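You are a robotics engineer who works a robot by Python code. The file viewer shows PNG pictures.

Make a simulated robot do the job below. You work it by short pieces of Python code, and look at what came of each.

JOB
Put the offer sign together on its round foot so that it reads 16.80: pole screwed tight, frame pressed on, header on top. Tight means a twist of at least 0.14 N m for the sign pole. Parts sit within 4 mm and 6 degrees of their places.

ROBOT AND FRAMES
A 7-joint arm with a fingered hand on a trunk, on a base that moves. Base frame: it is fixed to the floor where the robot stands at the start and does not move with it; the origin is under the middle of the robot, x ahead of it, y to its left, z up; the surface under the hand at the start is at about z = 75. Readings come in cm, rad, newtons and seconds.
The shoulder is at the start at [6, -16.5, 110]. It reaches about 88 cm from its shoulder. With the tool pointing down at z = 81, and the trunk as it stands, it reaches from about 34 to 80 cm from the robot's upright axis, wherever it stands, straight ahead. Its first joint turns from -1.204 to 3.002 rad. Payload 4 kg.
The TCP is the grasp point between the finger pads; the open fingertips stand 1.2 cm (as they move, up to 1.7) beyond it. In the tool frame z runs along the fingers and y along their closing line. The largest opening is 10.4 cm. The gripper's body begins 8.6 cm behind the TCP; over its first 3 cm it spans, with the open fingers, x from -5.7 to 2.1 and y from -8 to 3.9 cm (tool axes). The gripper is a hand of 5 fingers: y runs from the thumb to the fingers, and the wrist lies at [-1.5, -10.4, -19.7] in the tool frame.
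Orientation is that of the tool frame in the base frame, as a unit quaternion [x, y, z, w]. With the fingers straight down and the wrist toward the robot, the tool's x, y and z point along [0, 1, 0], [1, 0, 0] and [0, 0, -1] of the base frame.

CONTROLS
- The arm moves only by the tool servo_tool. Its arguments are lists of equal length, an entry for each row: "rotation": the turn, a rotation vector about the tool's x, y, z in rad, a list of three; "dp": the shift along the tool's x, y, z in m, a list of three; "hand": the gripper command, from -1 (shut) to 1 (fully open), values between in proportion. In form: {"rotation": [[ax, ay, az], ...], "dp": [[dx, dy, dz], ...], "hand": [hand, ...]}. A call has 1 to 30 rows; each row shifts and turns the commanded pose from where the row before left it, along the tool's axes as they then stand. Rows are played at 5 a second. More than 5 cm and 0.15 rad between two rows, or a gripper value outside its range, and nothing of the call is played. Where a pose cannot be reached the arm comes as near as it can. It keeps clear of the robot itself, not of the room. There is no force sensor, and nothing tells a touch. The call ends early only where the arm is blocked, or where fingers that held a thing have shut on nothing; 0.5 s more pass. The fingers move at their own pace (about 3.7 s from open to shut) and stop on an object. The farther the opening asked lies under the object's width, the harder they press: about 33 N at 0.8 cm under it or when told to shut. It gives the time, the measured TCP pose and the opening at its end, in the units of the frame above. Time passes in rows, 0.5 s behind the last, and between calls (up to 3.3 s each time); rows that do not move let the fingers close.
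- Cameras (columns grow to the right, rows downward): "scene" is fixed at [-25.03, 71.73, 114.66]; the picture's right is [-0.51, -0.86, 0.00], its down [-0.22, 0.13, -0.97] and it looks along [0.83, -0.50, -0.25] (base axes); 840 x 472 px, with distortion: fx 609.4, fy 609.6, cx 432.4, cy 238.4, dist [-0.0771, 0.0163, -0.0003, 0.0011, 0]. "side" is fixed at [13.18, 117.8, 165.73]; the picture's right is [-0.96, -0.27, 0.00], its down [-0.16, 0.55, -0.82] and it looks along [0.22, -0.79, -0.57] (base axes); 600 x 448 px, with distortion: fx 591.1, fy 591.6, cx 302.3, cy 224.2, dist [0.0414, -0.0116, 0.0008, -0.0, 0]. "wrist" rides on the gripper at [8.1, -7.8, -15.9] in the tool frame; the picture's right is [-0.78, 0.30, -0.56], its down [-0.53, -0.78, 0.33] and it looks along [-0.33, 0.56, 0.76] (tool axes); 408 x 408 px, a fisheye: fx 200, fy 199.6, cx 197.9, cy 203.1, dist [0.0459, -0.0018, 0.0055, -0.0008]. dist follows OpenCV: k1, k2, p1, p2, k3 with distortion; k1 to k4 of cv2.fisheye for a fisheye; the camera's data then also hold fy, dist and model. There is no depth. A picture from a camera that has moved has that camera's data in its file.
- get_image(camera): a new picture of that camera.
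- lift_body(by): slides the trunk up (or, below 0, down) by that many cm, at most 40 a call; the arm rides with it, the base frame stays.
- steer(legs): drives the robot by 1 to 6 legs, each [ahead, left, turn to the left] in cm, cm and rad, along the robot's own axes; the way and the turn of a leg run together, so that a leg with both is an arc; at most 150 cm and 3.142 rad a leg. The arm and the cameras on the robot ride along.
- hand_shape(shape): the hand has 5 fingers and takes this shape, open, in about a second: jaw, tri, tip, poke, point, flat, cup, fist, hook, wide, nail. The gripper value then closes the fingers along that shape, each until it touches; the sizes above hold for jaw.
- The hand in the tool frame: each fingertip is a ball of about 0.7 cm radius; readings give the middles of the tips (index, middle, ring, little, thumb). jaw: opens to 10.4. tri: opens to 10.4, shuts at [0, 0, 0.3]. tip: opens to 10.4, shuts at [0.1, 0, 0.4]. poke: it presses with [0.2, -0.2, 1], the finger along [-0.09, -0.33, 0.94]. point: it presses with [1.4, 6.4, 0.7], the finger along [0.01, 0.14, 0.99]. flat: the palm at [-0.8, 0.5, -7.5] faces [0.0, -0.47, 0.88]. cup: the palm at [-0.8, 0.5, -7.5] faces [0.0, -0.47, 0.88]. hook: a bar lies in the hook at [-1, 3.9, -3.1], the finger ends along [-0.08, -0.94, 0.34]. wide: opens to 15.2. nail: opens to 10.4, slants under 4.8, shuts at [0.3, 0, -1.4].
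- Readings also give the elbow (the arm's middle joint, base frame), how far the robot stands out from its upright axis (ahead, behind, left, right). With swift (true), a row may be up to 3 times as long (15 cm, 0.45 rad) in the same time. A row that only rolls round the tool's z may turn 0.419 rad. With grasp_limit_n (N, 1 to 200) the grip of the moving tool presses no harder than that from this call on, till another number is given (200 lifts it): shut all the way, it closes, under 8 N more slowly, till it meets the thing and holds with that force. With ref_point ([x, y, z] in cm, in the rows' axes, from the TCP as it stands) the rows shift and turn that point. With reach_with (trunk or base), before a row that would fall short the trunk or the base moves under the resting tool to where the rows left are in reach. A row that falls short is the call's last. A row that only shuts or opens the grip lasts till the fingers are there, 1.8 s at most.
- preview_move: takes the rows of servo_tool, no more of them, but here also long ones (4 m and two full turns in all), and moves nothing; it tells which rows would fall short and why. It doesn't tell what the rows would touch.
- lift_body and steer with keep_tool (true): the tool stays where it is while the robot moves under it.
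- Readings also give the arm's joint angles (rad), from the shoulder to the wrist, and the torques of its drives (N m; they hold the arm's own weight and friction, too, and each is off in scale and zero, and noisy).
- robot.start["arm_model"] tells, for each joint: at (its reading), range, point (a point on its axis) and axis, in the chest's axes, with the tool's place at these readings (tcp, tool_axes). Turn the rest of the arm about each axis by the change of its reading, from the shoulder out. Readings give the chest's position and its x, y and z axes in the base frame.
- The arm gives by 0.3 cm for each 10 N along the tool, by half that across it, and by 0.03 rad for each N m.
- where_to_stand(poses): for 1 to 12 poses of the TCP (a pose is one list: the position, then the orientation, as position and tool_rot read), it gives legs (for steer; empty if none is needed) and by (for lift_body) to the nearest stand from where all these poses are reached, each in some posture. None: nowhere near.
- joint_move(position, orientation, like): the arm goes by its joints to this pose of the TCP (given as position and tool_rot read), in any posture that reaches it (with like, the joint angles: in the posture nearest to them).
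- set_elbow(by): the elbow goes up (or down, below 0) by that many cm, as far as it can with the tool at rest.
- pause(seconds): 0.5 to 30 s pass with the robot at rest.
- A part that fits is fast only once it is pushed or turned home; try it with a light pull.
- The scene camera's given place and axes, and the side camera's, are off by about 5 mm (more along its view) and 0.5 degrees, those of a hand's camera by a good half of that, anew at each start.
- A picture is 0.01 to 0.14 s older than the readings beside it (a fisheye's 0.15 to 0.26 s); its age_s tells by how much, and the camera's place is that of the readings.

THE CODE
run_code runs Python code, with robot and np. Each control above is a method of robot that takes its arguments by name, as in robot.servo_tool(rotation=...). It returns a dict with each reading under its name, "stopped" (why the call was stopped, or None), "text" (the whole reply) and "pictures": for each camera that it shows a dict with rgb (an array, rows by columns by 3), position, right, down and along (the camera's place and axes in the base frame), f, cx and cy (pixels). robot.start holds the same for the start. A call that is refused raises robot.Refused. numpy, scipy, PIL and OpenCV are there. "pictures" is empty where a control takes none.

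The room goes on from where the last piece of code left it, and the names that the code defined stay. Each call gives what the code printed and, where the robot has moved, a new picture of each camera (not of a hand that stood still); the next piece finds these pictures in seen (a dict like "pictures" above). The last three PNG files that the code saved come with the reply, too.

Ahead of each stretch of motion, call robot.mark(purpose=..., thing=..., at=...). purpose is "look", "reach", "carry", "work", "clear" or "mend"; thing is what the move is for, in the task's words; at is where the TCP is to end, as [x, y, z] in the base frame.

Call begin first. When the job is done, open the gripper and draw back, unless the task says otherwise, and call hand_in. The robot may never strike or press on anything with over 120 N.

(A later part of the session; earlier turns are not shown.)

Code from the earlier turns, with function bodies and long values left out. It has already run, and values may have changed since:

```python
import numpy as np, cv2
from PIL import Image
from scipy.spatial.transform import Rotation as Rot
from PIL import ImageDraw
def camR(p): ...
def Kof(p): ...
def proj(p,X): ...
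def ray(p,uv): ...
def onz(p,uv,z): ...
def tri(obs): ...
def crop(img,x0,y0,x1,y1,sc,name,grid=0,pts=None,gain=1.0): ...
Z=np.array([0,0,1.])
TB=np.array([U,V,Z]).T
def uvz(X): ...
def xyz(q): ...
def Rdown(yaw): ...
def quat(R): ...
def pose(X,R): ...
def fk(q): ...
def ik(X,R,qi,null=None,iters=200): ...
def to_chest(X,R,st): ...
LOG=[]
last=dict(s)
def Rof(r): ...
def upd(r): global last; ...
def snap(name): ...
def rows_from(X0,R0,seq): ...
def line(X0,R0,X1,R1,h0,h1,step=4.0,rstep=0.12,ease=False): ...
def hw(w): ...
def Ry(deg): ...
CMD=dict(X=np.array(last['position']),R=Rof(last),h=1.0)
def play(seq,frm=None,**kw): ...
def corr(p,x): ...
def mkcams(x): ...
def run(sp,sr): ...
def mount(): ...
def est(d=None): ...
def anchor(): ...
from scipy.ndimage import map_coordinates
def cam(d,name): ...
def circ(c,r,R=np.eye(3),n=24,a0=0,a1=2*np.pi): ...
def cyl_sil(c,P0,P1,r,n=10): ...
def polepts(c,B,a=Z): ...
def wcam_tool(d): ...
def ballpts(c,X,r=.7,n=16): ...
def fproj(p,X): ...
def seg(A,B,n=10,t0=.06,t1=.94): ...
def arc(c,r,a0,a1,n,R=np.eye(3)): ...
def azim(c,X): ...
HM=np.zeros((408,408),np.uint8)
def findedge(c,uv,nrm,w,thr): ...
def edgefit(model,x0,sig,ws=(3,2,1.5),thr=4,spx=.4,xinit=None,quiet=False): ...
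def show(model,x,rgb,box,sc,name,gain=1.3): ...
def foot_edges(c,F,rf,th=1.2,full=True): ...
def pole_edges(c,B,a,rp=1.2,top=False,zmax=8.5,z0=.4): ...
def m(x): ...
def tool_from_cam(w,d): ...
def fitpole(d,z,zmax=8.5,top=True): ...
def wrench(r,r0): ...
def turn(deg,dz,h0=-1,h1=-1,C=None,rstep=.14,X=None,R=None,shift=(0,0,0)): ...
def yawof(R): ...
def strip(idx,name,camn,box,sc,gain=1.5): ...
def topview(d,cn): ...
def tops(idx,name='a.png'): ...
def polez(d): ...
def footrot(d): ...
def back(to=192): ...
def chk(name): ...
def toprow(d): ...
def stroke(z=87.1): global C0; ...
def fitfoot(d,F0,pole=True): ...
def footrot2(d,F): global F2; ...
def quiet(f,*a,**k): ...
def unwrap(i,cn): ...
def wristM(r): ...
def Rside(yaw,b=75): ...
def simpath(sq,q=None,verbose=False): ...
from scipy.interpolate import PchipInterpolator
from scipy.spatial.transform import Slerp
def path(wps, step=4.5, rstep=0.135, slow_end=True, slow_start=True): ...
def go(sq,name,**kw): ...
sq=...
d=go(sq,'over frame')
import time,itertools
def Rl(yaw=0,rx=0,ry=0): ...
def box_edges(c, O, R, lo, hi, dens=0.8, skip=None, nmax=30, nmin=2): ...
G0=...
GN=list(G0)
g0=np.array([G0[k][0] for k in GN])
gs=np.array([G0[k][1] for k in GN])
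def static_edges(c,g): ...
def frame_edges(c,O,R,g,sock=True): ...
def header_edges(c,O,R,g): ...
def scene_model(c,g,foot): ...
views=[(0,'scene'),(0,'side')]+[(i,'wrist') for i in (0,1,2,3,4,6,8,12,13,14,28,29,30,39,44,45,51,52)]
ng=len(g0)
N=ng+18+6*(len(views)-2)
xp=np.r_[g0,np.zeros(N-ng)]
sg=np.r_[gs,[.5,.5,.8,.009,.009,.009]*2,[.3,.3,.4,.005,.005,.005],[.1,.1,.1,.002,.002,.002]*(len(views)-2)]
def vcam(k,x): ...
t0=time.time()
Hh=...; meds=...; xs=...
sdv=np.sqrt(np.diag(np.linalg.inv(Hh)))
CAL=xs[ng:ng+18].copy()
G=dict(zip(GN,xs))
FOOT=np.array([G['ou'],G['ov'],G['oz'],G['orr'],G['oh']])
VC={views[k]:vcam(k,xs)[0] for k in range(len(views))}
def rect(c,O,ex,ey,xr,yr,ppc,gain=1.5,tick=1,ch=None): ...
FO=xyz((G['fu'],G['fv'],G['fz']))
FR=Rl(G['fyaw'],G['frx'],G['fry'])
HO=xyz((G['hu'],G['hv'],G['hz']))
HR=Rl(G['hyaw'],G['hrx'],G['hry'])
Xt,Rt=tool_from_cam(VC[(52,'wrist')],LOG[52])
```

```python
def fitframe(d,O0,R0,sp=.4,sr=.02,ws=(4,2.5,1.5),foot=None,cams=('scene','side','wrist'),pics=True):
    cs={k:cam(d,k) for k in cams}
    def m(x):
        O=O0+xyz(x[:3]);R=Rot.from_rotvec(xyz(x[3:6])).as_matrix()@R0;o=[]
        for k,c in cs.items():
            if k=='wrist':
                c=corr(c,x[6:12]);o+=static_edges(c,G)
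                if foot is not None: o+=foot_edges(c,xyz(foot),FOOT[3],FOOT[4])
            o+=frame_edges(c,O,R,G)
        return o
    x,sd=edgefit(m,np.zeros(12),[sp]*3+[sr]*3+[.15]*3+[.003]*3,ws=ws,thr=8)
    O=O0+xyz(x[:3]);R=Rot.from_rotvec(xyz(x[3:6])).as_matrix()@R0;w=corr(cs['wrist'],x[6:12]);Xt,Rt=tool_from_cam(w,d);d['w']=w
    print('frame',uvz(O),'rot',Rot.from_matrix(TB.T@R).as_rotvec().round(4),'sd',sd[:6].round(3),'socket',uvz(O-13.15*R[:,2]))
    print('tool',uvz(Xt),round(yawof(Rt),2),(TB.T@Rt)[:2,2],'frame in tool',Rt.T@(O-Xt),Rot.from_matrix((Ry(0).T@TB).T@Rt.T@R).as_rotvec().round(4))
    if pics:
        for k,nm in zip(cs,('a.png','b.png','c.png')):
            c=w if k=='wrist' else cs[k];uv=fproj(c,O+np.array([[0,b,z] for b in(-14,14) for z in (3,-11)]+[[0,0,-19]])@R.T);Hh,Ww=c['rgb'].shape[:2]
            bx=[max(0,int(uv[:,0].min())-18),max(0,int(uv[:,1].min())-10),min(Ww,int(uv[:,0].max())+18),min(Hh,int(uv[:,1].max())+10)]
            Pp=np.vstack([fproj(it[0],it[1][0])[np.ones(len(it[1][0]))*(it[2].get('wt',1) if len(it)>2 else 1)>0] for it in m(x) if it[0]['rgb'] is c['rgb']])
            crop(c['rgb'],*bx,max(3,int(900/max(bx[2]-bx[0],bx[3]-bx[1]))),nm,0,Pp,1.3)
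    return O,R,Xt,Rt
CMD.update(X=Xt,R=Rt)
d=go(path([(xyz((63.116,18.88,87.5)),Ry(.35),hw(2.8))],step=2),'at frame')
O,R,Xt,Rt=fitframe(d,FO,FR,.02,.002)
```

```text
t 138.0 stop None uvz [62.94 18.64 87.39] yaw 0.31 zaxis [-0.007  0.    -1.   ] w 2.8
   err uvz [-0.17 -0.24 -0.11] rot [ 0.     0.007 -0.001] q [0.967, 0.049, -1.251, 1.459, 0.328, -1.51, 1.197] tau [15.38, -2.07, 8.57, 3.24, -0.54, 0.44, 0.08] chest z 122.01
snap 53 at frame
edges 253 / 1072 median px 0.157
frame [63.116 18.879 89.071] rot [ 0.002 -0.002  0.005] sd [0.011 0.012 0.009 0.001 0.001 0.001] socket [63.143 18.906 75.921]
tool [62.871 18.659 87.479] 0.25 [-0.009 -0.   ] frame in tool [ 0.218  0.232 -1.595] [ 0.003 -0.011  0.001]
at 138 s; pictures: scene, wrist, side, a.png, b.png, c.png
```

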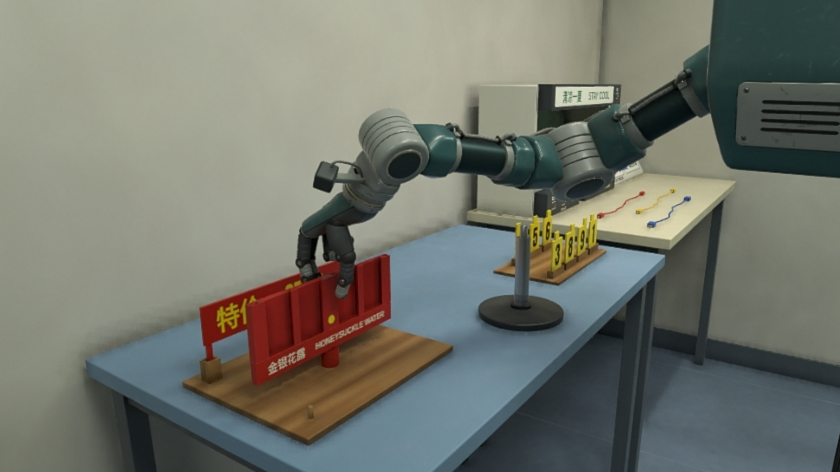

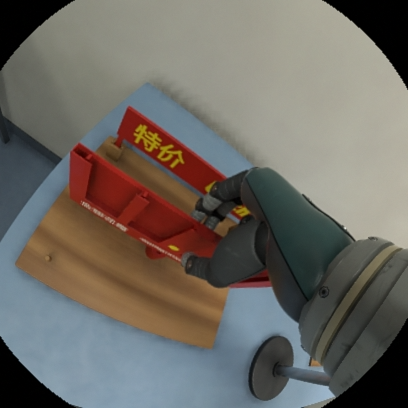

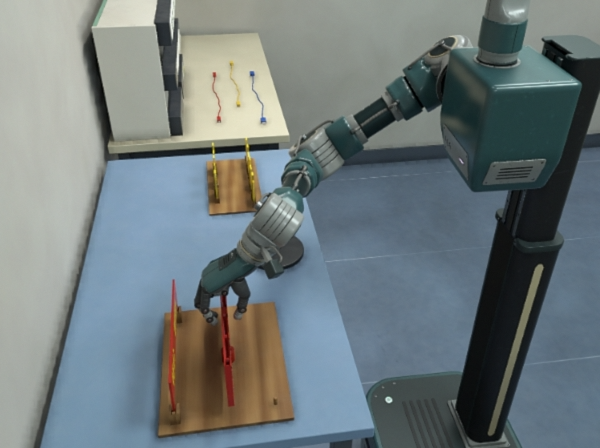

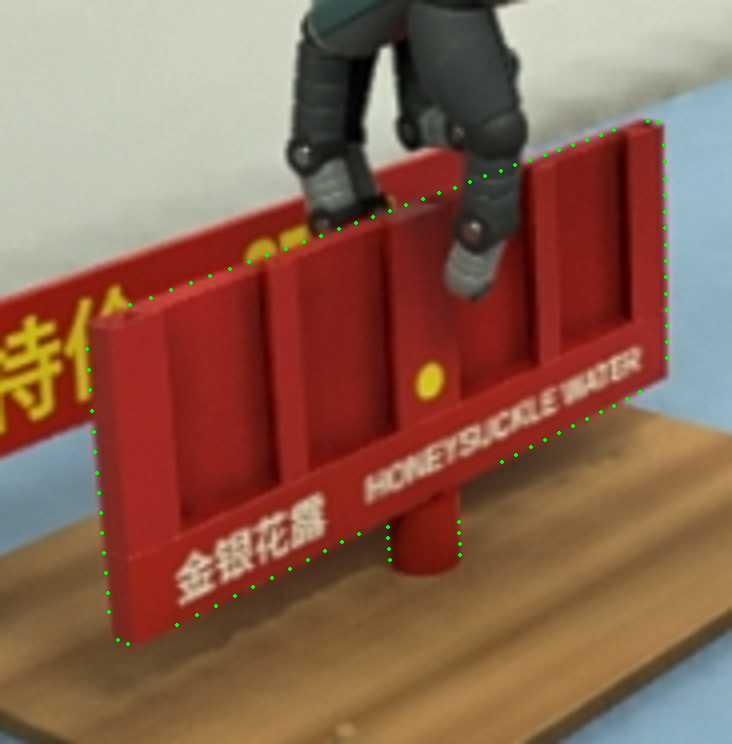

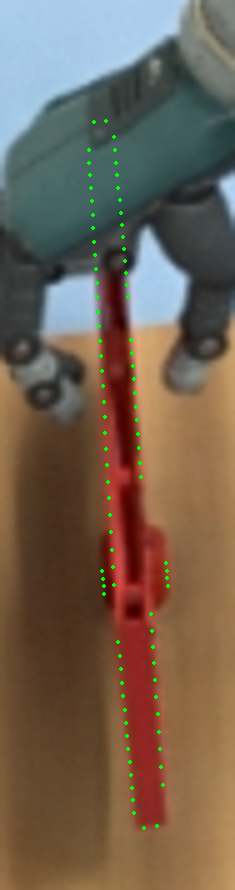

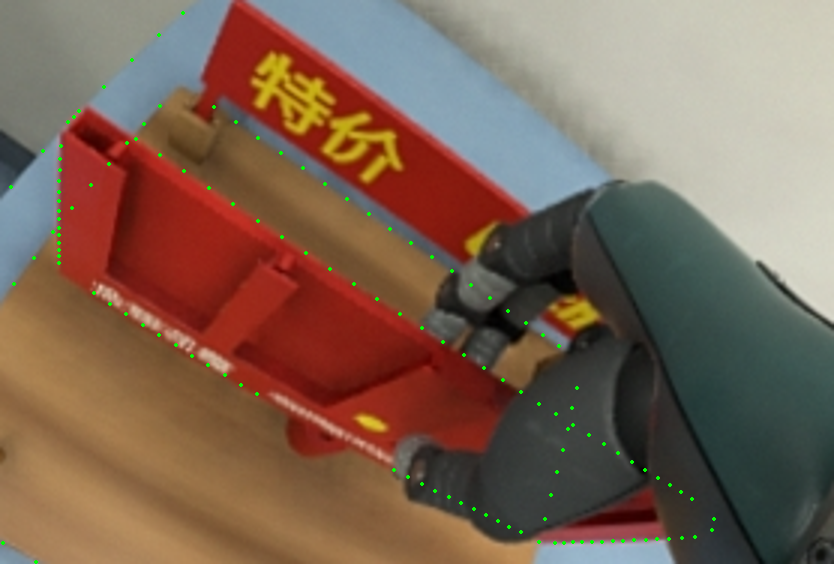

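```python
def blend(Xt,Rt,a=.8,b=.6):
    CMD['X']=CMD['X']+a*(Xt-CMD['X']);CMD['R']=Rot.from_rotvec(b*Rot.from_matrix(Rt@CMD['R'].T).as_rotvec()).as_matrix()@CMD['R']
blend(Xt,Rt,.9,.7)
X1=xyz((63.116,18.88,87.5))
r=play([(X1,Ry(.35),hw(2.2)),(X1,Ry(.35),-1)],grasp_limit_n=30);d=snap('frame gripped');print(r['fingertips'])
O,R,Xt,Rt=fitframe(d,FO,FR,.2,.02)
```

```text
t 140.1 stop None uvz [63.05 18.79 87.5 ] yaw 0.47 zaxis [ 0.008 -0.005 -1.   ] w 0.23
   err uvz [-0.06 -0.09  0.  ] rot [-0.004 -0.008  0.002] q [0.969, 0.044, -1.255, 1.454, 0.316, -1.504, 1.203] tau [15.12, -2.21, 8.11, 3.61, -0.41, 0.27, 0.1] chest z 122.01
snap 54 frame gripped
[[0.8, 0.69, 0.37], [-0.7, 0.83, 0.44], [-2.55, -0.78, -6.14], [-3.56, -0.78, -6.71], [-0.02, -1.2, 0.34]]
edges 254 / 1072 median px 0.131
frame [62.887 18.909 89.085] rot [-0.    -0.011  0.041] sd [0.014 0.016 0.01  0.001 0.001 0.001] socket [63.038 18.91  75.936]
tool [63.168 18.89  87.515] 0.25 [ 0.001 -0.001] frame in tool [ 0.019 -0.28  -1.57 ] [ 0.001 -0.011  0.036]
at 140 s; pictures: scene, wrist, side, a.png, b.png, c.png
```

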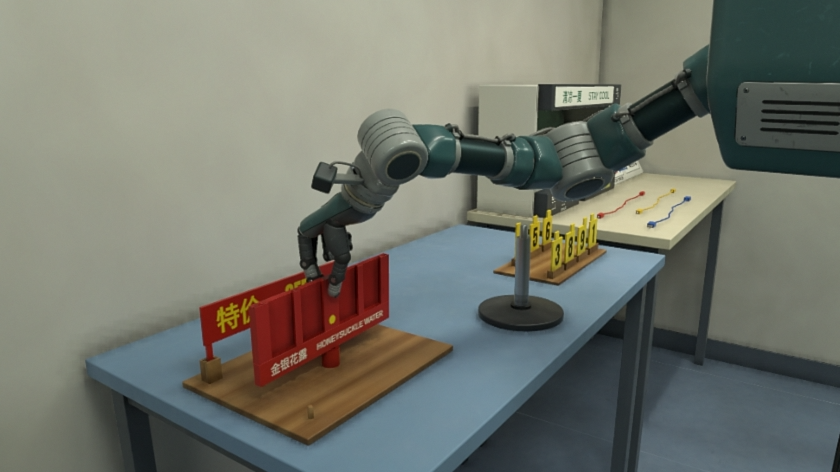

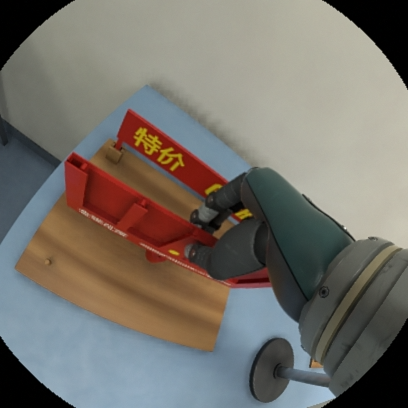

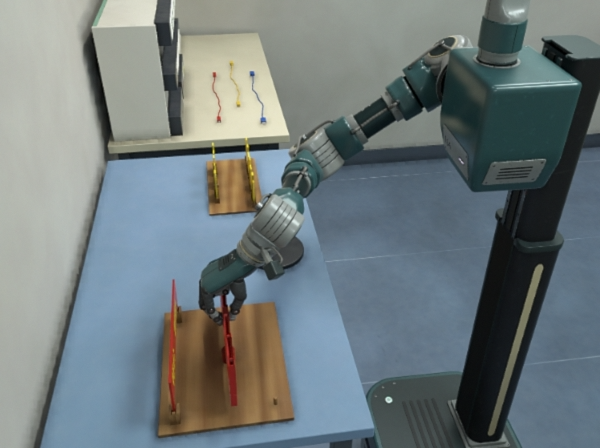

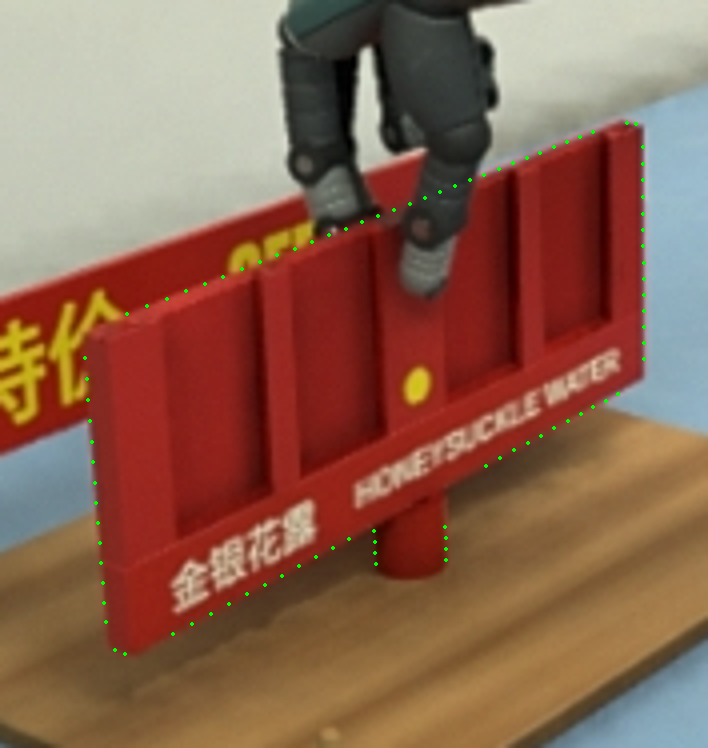

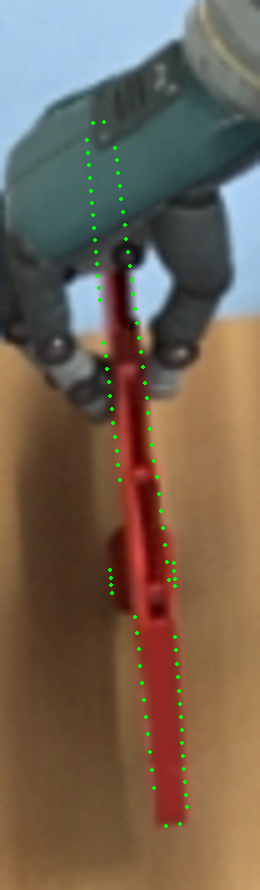

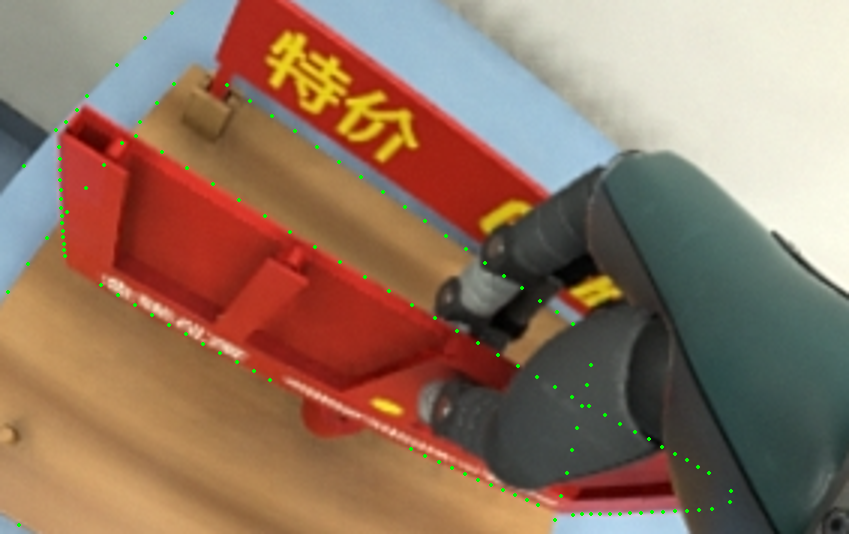

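```python
x,_,_=fitfoot(LOG[51],(50.23,-15.68,76.12));FP=x[:3].copy()
robot.mark(purpose='carry',thing='frame',at=xyz((FP[0],FP[1],100.8)).tolist())
X0=CMD['X']+xyz((.08,0,0))
sq=line(CMD['X'],CMD['R'],X0+[0,0,3.5],CMD['R'],-1,-1,step=.9)
sv=dict(CMD);CMD.update(X=sq[-1][0])
sq+=path([(X0+xyz((-.5,-2,11)),Ry(0),-1),(xyz((56,3,105)),Ry(-1),-1),(xyz((FP[0]+.15,FP[1],104.0)),Ry(-1.7),-1)],step=3.2,slow_start=False)
CMD.update(sv);print(len(sq));simpath(sq)
Tf=(Rt.T@(O-Xt),Rt.T@R)
d=go(sq,'frame over pole');print(last['fingertips'])
Xe,Re=est();O,R,Xt,Rt=fitframe(d,Xe+Re@Tf[0],Re@Tf[1],.4,.04,foot=FP,ws=(5,4,2.5,1.5))
```

```text
foot [ 50.266 -15.658  76.124] tool [ 50.065 -15.281  85.689] axis in tool [-0.045  0.402 -0.138]
20
end [ 0.74  1.08 -0.55  2.38  0.92 -1.65  0.96] min|q6| 1.5 max step 0.11 margin [1.85 0.45 1.31 0.13 1.94 0.06 1.8 ] elbow [ 24. -42. 111.]
t 144.6 stop None uvz [ 50.07 -15.89 103.86] yaw -1.6 zaxis [ 0.    -0.004 -1.   ] w 0.23
   err uvz [-0.34 -0.23 -0.14] rot [-0.004 -0.     0.002] q [1.094, 1.22, -0.969, 2.393, 0.988, -1.501, 1.091] tau [10.12, 3.74, 10.4, -1.38, -0.57, 0.61, 0.1] chest z 121.93
snap 55 frame over pole
[[0.94, 0.71, 0.37], [-0.81, 0.78, 0.48], [-2.5, -0.53, -6.53], [-3.68, -0.48, -7.03], [-0.02, -1.2, 0.34]]
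edges 296 / 1112 median px 0.178
frame [ 50.018 -15.81  105.519] rot [-0.021  0.015 -0.006] sd [0.015 0.026 0.011 0.001 0.002 0.001] socket [ 49.816 -16.091  92.373]
tool [ 50.208 -15.853 104.059] -1.74 [ 0.002 -0.003] frame in tool [ 0.033 -0.189 -1.46 ] [-0.019  0.017  0.025]
at 145 s; pictures: scene, wrist, side, a.png, b.png, c.png
```

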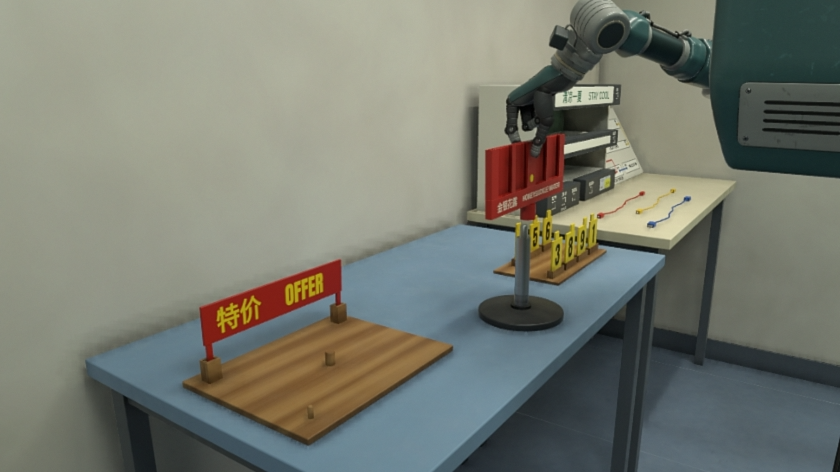

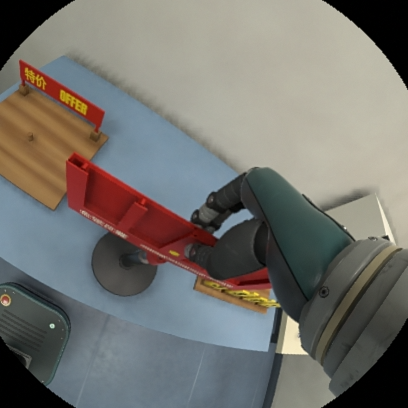

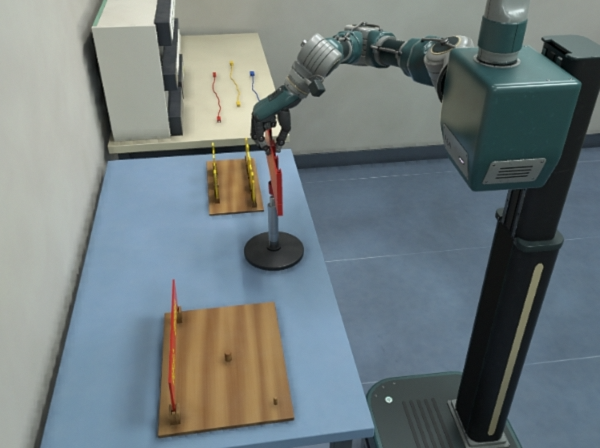

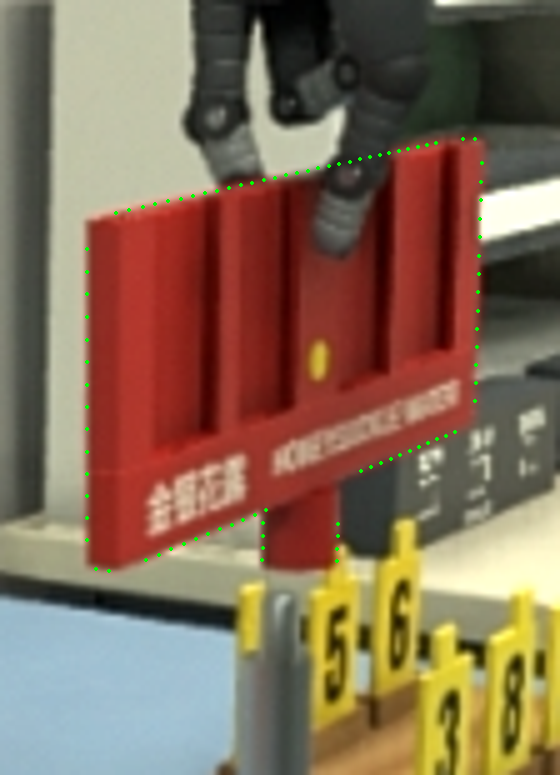

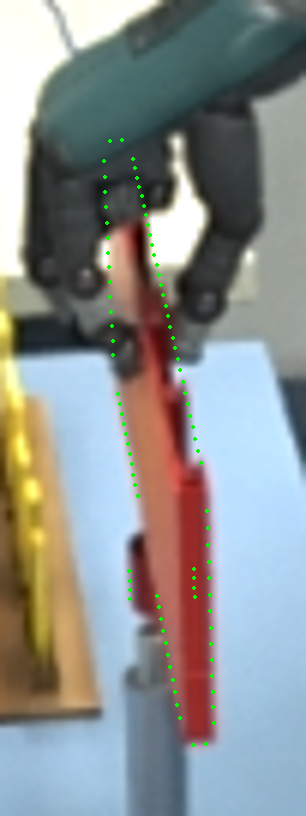

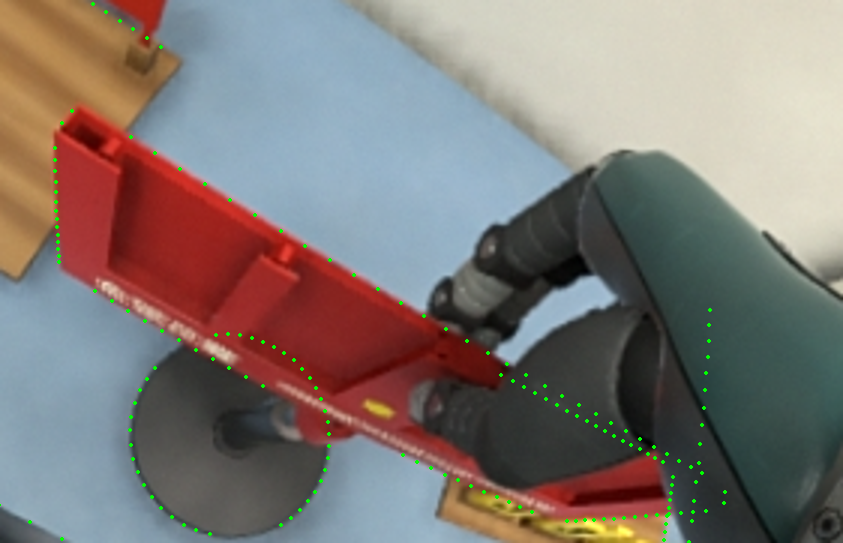

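```python
def poletop(d):
    cs,cd=cam(d,'scene'),cam(d,'side')
    def m(x):
        B=xyz((x[0],x[1],77.13));a=xyz((x[2],x[3],1));o=[]
        for c in (cs,cd): o+=pole_edges(c,B,a,1.22,zmax=11.5 if c is cs else 10)[:2]+foot_edges(c,xyz((x[0],x[1],FOOT[2])),FOOT[3],FOOT[4])
        return o
    x,sd=edgefit(m,[FP[0],FP[1],0,0],[.3,.3,.005,.005],quiet=True);print('pole',x,'top',x[:2]+14*x[2:]);return x[:2]+14*x[2:]
PT=poletop(d)
blend(Xt,Rt,.7,.6)
Tf=(Rt.T@(O-Xt),Rt.T@R)
def tool_for(O,R,T): Rt=R@T[1].T;return O-Rt@T[0],Rt
Rgoal=Rl(.003)
X1,R1=tool_for(xyz((PT[0],PT[1],91.6+13.15)),Rgoal,Tf)
r=play(line(CMD['X'],CMD['R'],X1,R1,-1,-1,step=.3));d=snap('socket at spigot')
O,R,Xt,Rt=fitframe(d,X1+R1@Tf[0],R1@Tf[1],.3,.02,foot=FP)
crop(d['scene']['rgb'],500,195,550,250,14,'a.png',10,gain=1.4);crop(d['side']['rgb'],255,175,295,220,14,'b.png',10,gain=1.2)
```

```text
pole [ 50.246 -15.657   0.003   0.006] top [ 50.293 -15.579]
t 146.0 stop None uvz [ 50.47 -15.68 103.18] yaw -1.19 zaxis [ 0.022  0.014 -1.   ] w 0.2
   err uvz [-0.03 -0.1  -0.11] rot [-0.005 -0.005  0.001] q [1.063, 1.234, -0.974, 2.395, 0.951, -1.445, 1.096] tau [9.8, 3.11, 9.77, -0.26, -0.67, 0.49, 0.18] chest z 121.93
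snap 56 socket at spigot
edges 299 / 1112 median px 0.159
frame [ 50.285 -15.628 104.816] rot [ 0.004 -0.007  0.006] sd [0.016 0.025 0.011 0.001 0.002 0.001] socket [ 50.381 -15.58   91.667]
tool [ 50.504 -15.688 103.332] -1.23 [0.023 0.013] frame in tool [ 0.076 -0.187 -1.488] [-0.009  0.015  0.028]
at 146 s; pictures: scene, wrist, side, c.png, a.png, b.png
```

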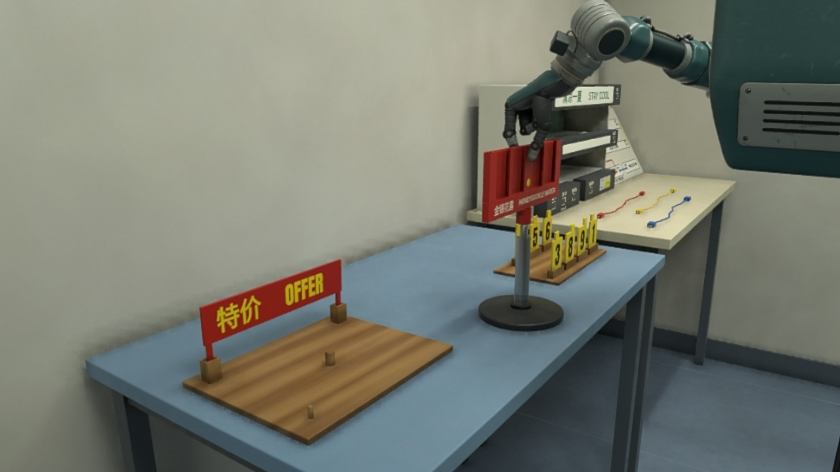

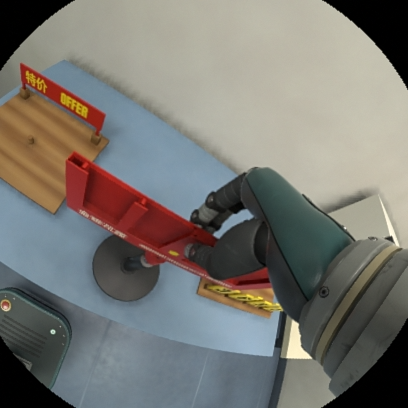

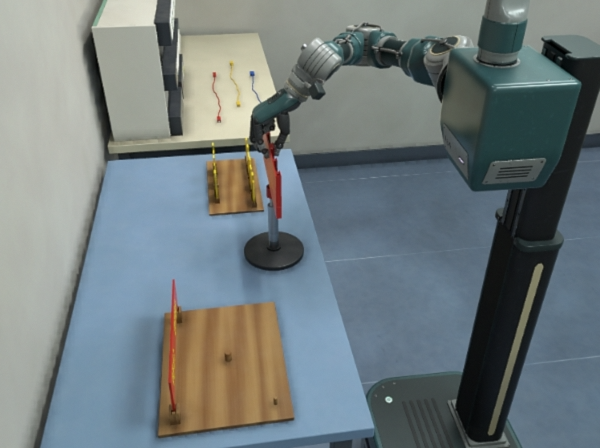

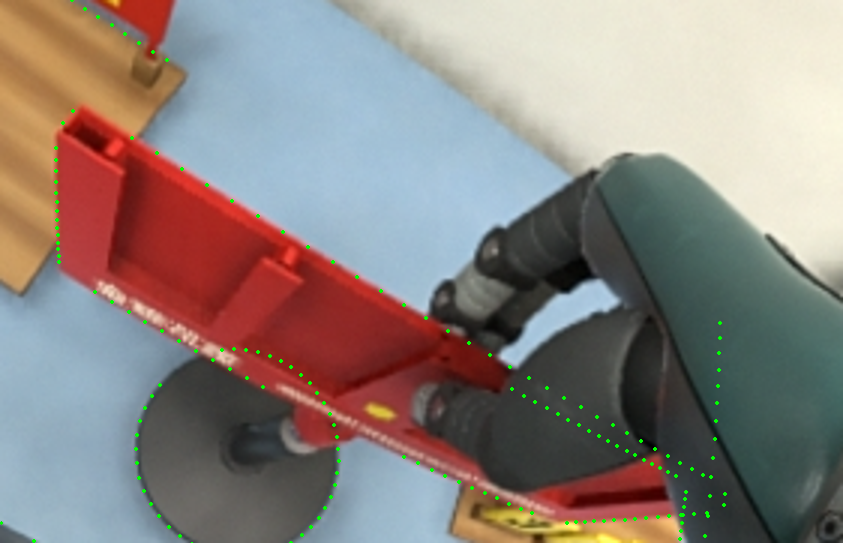

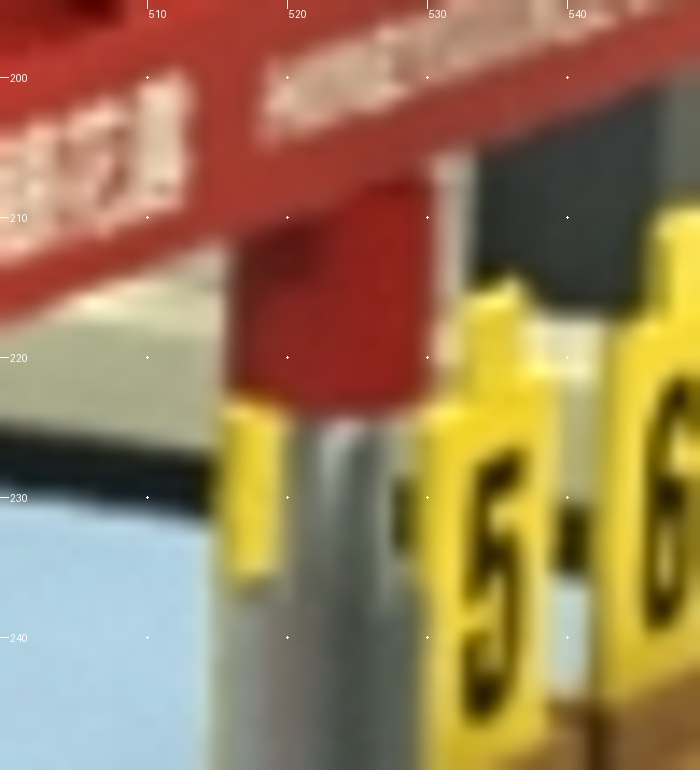

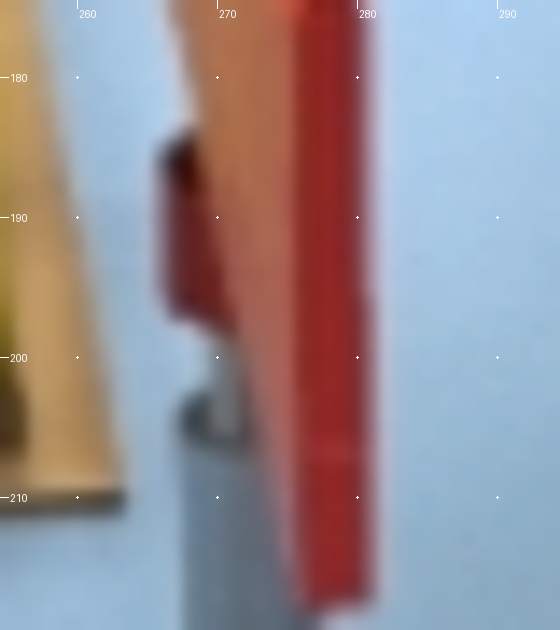

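```python
rfree=last
Xa=CMD['X']+xyz((-.1,0,-.15))
r=play([(Xa,CMD['R'],-1)]+line(Xa,CMD['R'],Xa+[0,0,-1.5],CMD['R'],-1,-1,step=.3));d=snap('socket on');print(wrench(r,rfree),r['fingertips'])
O,R,Xt,Rt=fitframe(d,O+xyz((-.1,0,-1.5)),R,.3,.02,foot=FP)
crop(d['side']['rgb'],255,175,295,220,14,'b.png',10,gain=1.2)
```

```text
t 147.5 stop None uvz [ 50.46 -15.42 102.9 ] yaw -1.11 zaxis [ 0.037  0.016 -0.999] w 0.23
   err uvz [0.06 0.17 1.26] rot [-0.003 -0.02   0.003] q [1.04, 1.236, -0.981, 2.398, 0.916, -1.424, 1.107] tau [1.27, 4.13, -1.34, -2.04, 0.95, -1.15, -0.25] chest z 122.12
snap 57 socket on
[  2.57  -2.01 -29.45   0.05  -0.52   0.17] [[0.94, 0.71, 0.37], [-0.88, 0.78, 0.35], [-2.5, -0.53, -6.53], [-3.68, -0.48, -7.03], [-0.06, -1.25, 0.37]]
edges 258 / 1112 median px 0.299
frame [ 50.149 -15.291 103.232] rot [ 0.006 -0.007 -0.002] sd [0.016 0.031 0.023 0.003 0.002 0.001] socket [ 50.242 -15.206  90.082]
tool [ 50.29  -15.423 102.729] -1.17 [0.041 0.016] frame in tool [ 0.138 -0.124 -0.505] [-0.01   0.034  0.018]
at 148 s; pictures: scene, wrist, side, a.png, c.png, b.png
```

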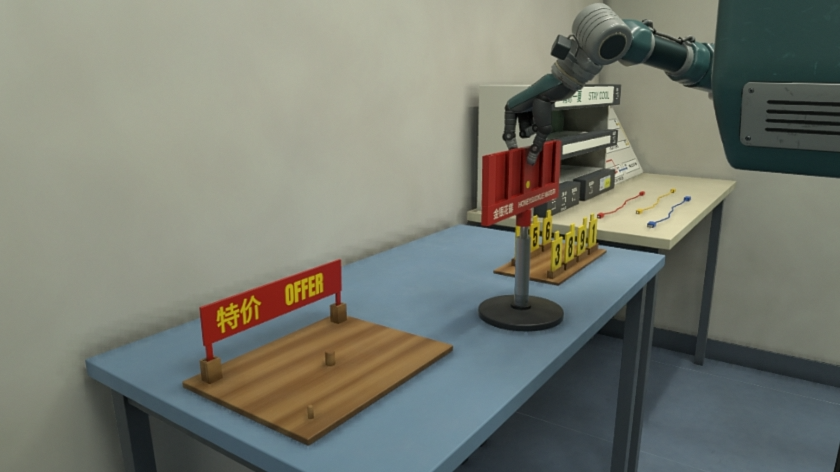

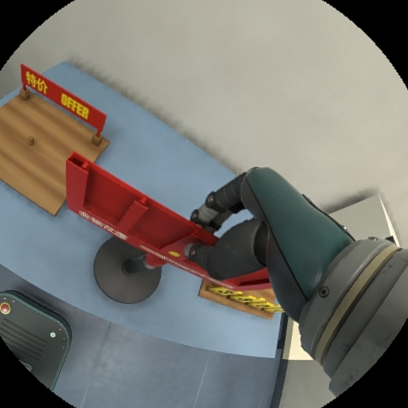

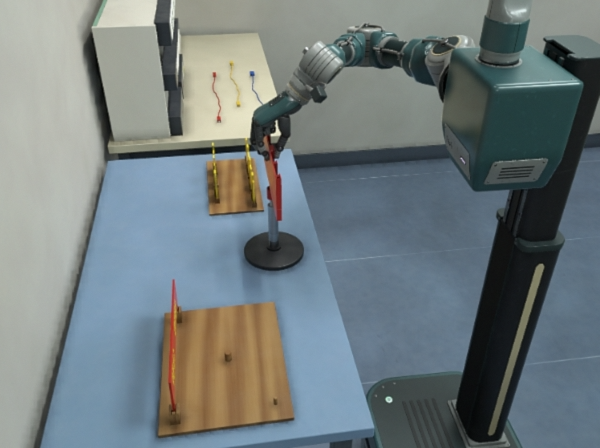

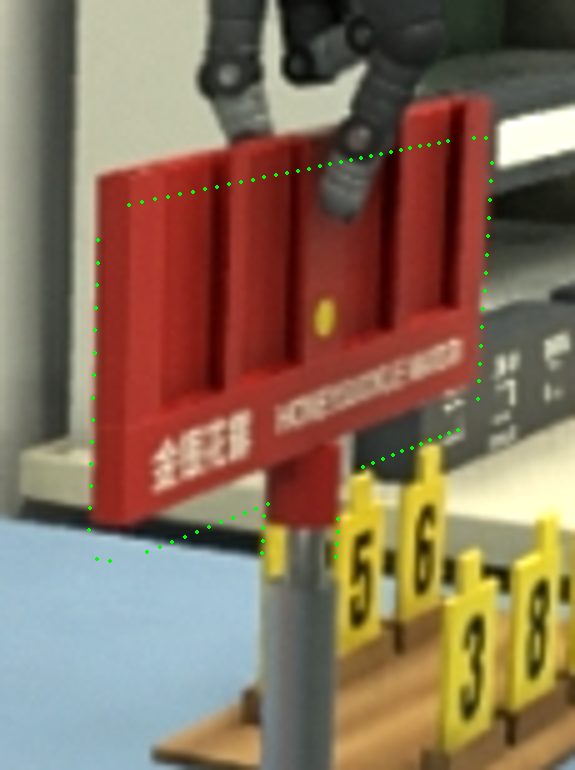

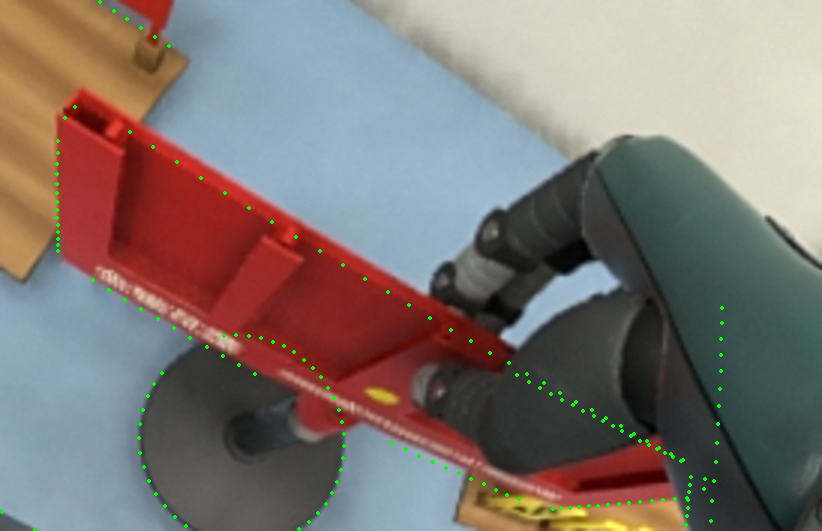

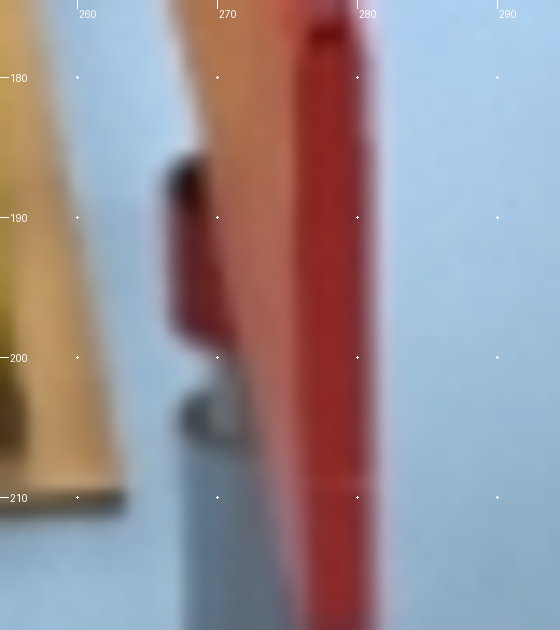

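```python
O,R,Xt,Rt=fitframe(d,xyz((50.2,-15.4,104.35)),Rl(0,-.01,0),.3,.02,foot=FP)
poletop(d)
strip([51,55,56,57],'a.png','scene',(508,205,538,245),12,1.4)
strip([51,55,56,57],'b.png','side',(260,180,286,215),13,1.2)
strip([55,56,57],'c.png','wrist',(125,243,170,280),11,1.6)
```

```text
edges 292 / 1112 median px 0.173
frame [ 50.264 -15.277 104.512] rot [-0.012 -0.003  0.004] sd [0.016 0.026 0.011 0.001 0.002 0.001] socket [ 50.298 -15.43   91.363]
tool [ 50.483 -15.383 102.881] -1.18 [0.035 0.016] frame in tool [ 0.129 -0.164 -1.636] [-0.028  0.032  0.024]
pole [ 50.248 -15.662   0.004   0.005] top [ 50.31  -15.595]
at 148 s; pictures: a.png, b.png, c.png
```

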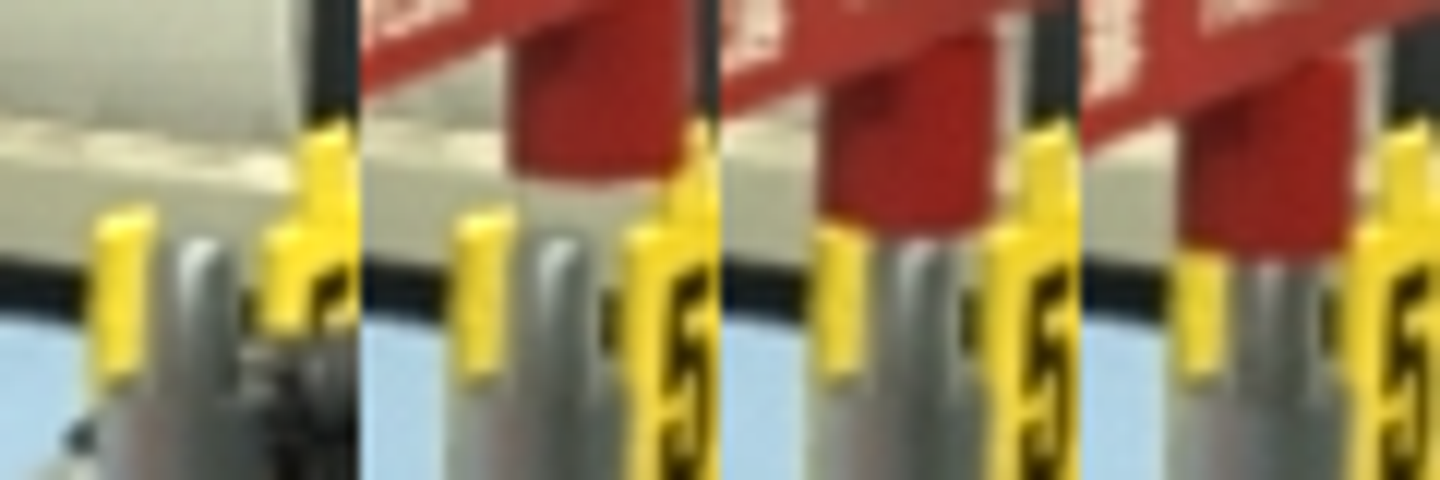

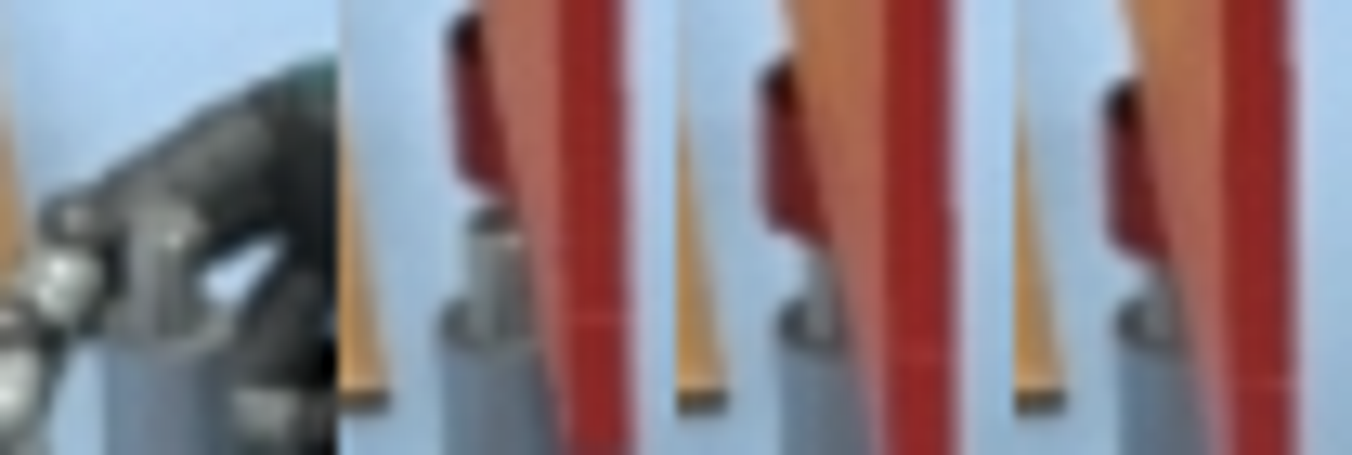

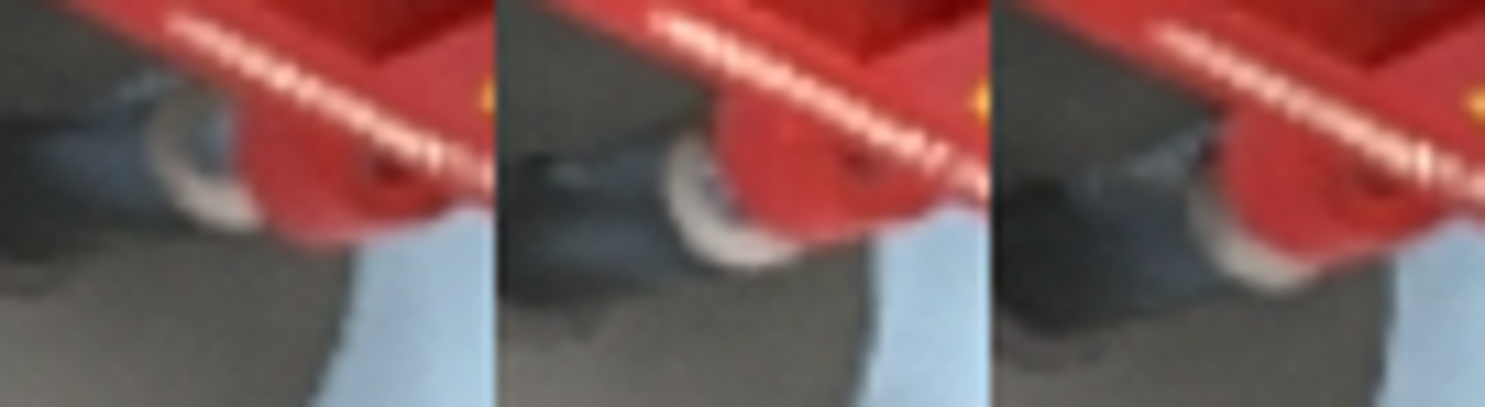

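```python
def ov(d,O,R,PT_):
    ims=[]
    for k,c,bx,sc in [('w',d['w'],(128,243,168,283),12),('s',cam(d,'scene'),(503,205,543,245),12),('d',cam(d,'side'),(253,178,293,218),12)]:
        S=O-13.15*R[:,2];Pz=xyz((PT_[0],PT_[1],89.13))
        Pp=np.vstack([circ(S,1.25,R,28),circ(Pz,1.2,n=28)]+cyl_sil(c,S,S+2.6*R[:,2],1.25,5)+cyl_sil(c,Pz-3*Z,Pz,1.2,5))
        crop(c['rgb'],*bx,sc,'/tmp/t.png',0,fproj(c,Pp),1.5);ims.append(np.array(Image.open('/tmp/t.png')))
    return np.hstack(ims)
FF={}
for i,(O0,R0) in {55:((50.018,-15.81,105.519),(-.006,-.021,.015)),56:((50.285,-15.628,104.816),(.006,.004,-.007)),57:((50.264,-15.277,104.512),(.004,-.012,-.003))}.items():
    FF[i]=fitframe(LOG[i],xyz(O0),Rl(*R0),.3,.02,foot=FP,pics=False,ws=(2,1.5,1.5))
Image.fromarray(np.vstack([ov(LOG[i],*FF[i][:2],PT) for i in FF])).save('a.png')
```

```text
edges 296 / 1112 median px 0.177
frame [ 50.016 -15.806 105.521] rot [-0.022  0.015 -0.006] sd [0.015 0.025 0.011 0.001 0.002 0.001] socket [ 49.814 -16.09   92.375]
tool [ 50.202 -15.851 104.066] -1.74 [ 0.002 -0.003] frame in tool [ 0.035 -0.184 -1.455] [-0.019  0.017  0.025]
edges 300 / 1112 median px 0.155
frame [ 50.283 -15.628 104.816] rot [ 0.004 -0.007  0.006] sd [0.016 0.025 0.011 0.001 0.002 0.001] socket [ 50.381 -15.58   91.667]
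tool [ 50.5   -15.689 103.335] -1.23 [0.023 0.013] frame in tool [ 0.076 -0.184 -1.485] [-0.009  0.015  0.028]
edges 290 / 1112 median px 0.171
frame [ 50.259 -15.275 104.513] rot [-0.012 -0.003  0.004] sd [0.016 0.026 0.011 0.001 0.002 0.001] socket [ 50.299 -15.43   91.364]
tool [ 50.482 -15.382 102.876] -1.19 [0.035 0.016] frame in tool [ 0.13  -0.167 -1.642] [-0.028  0.032  0.024]
at 148 s; pictures: t.png, a.png
```

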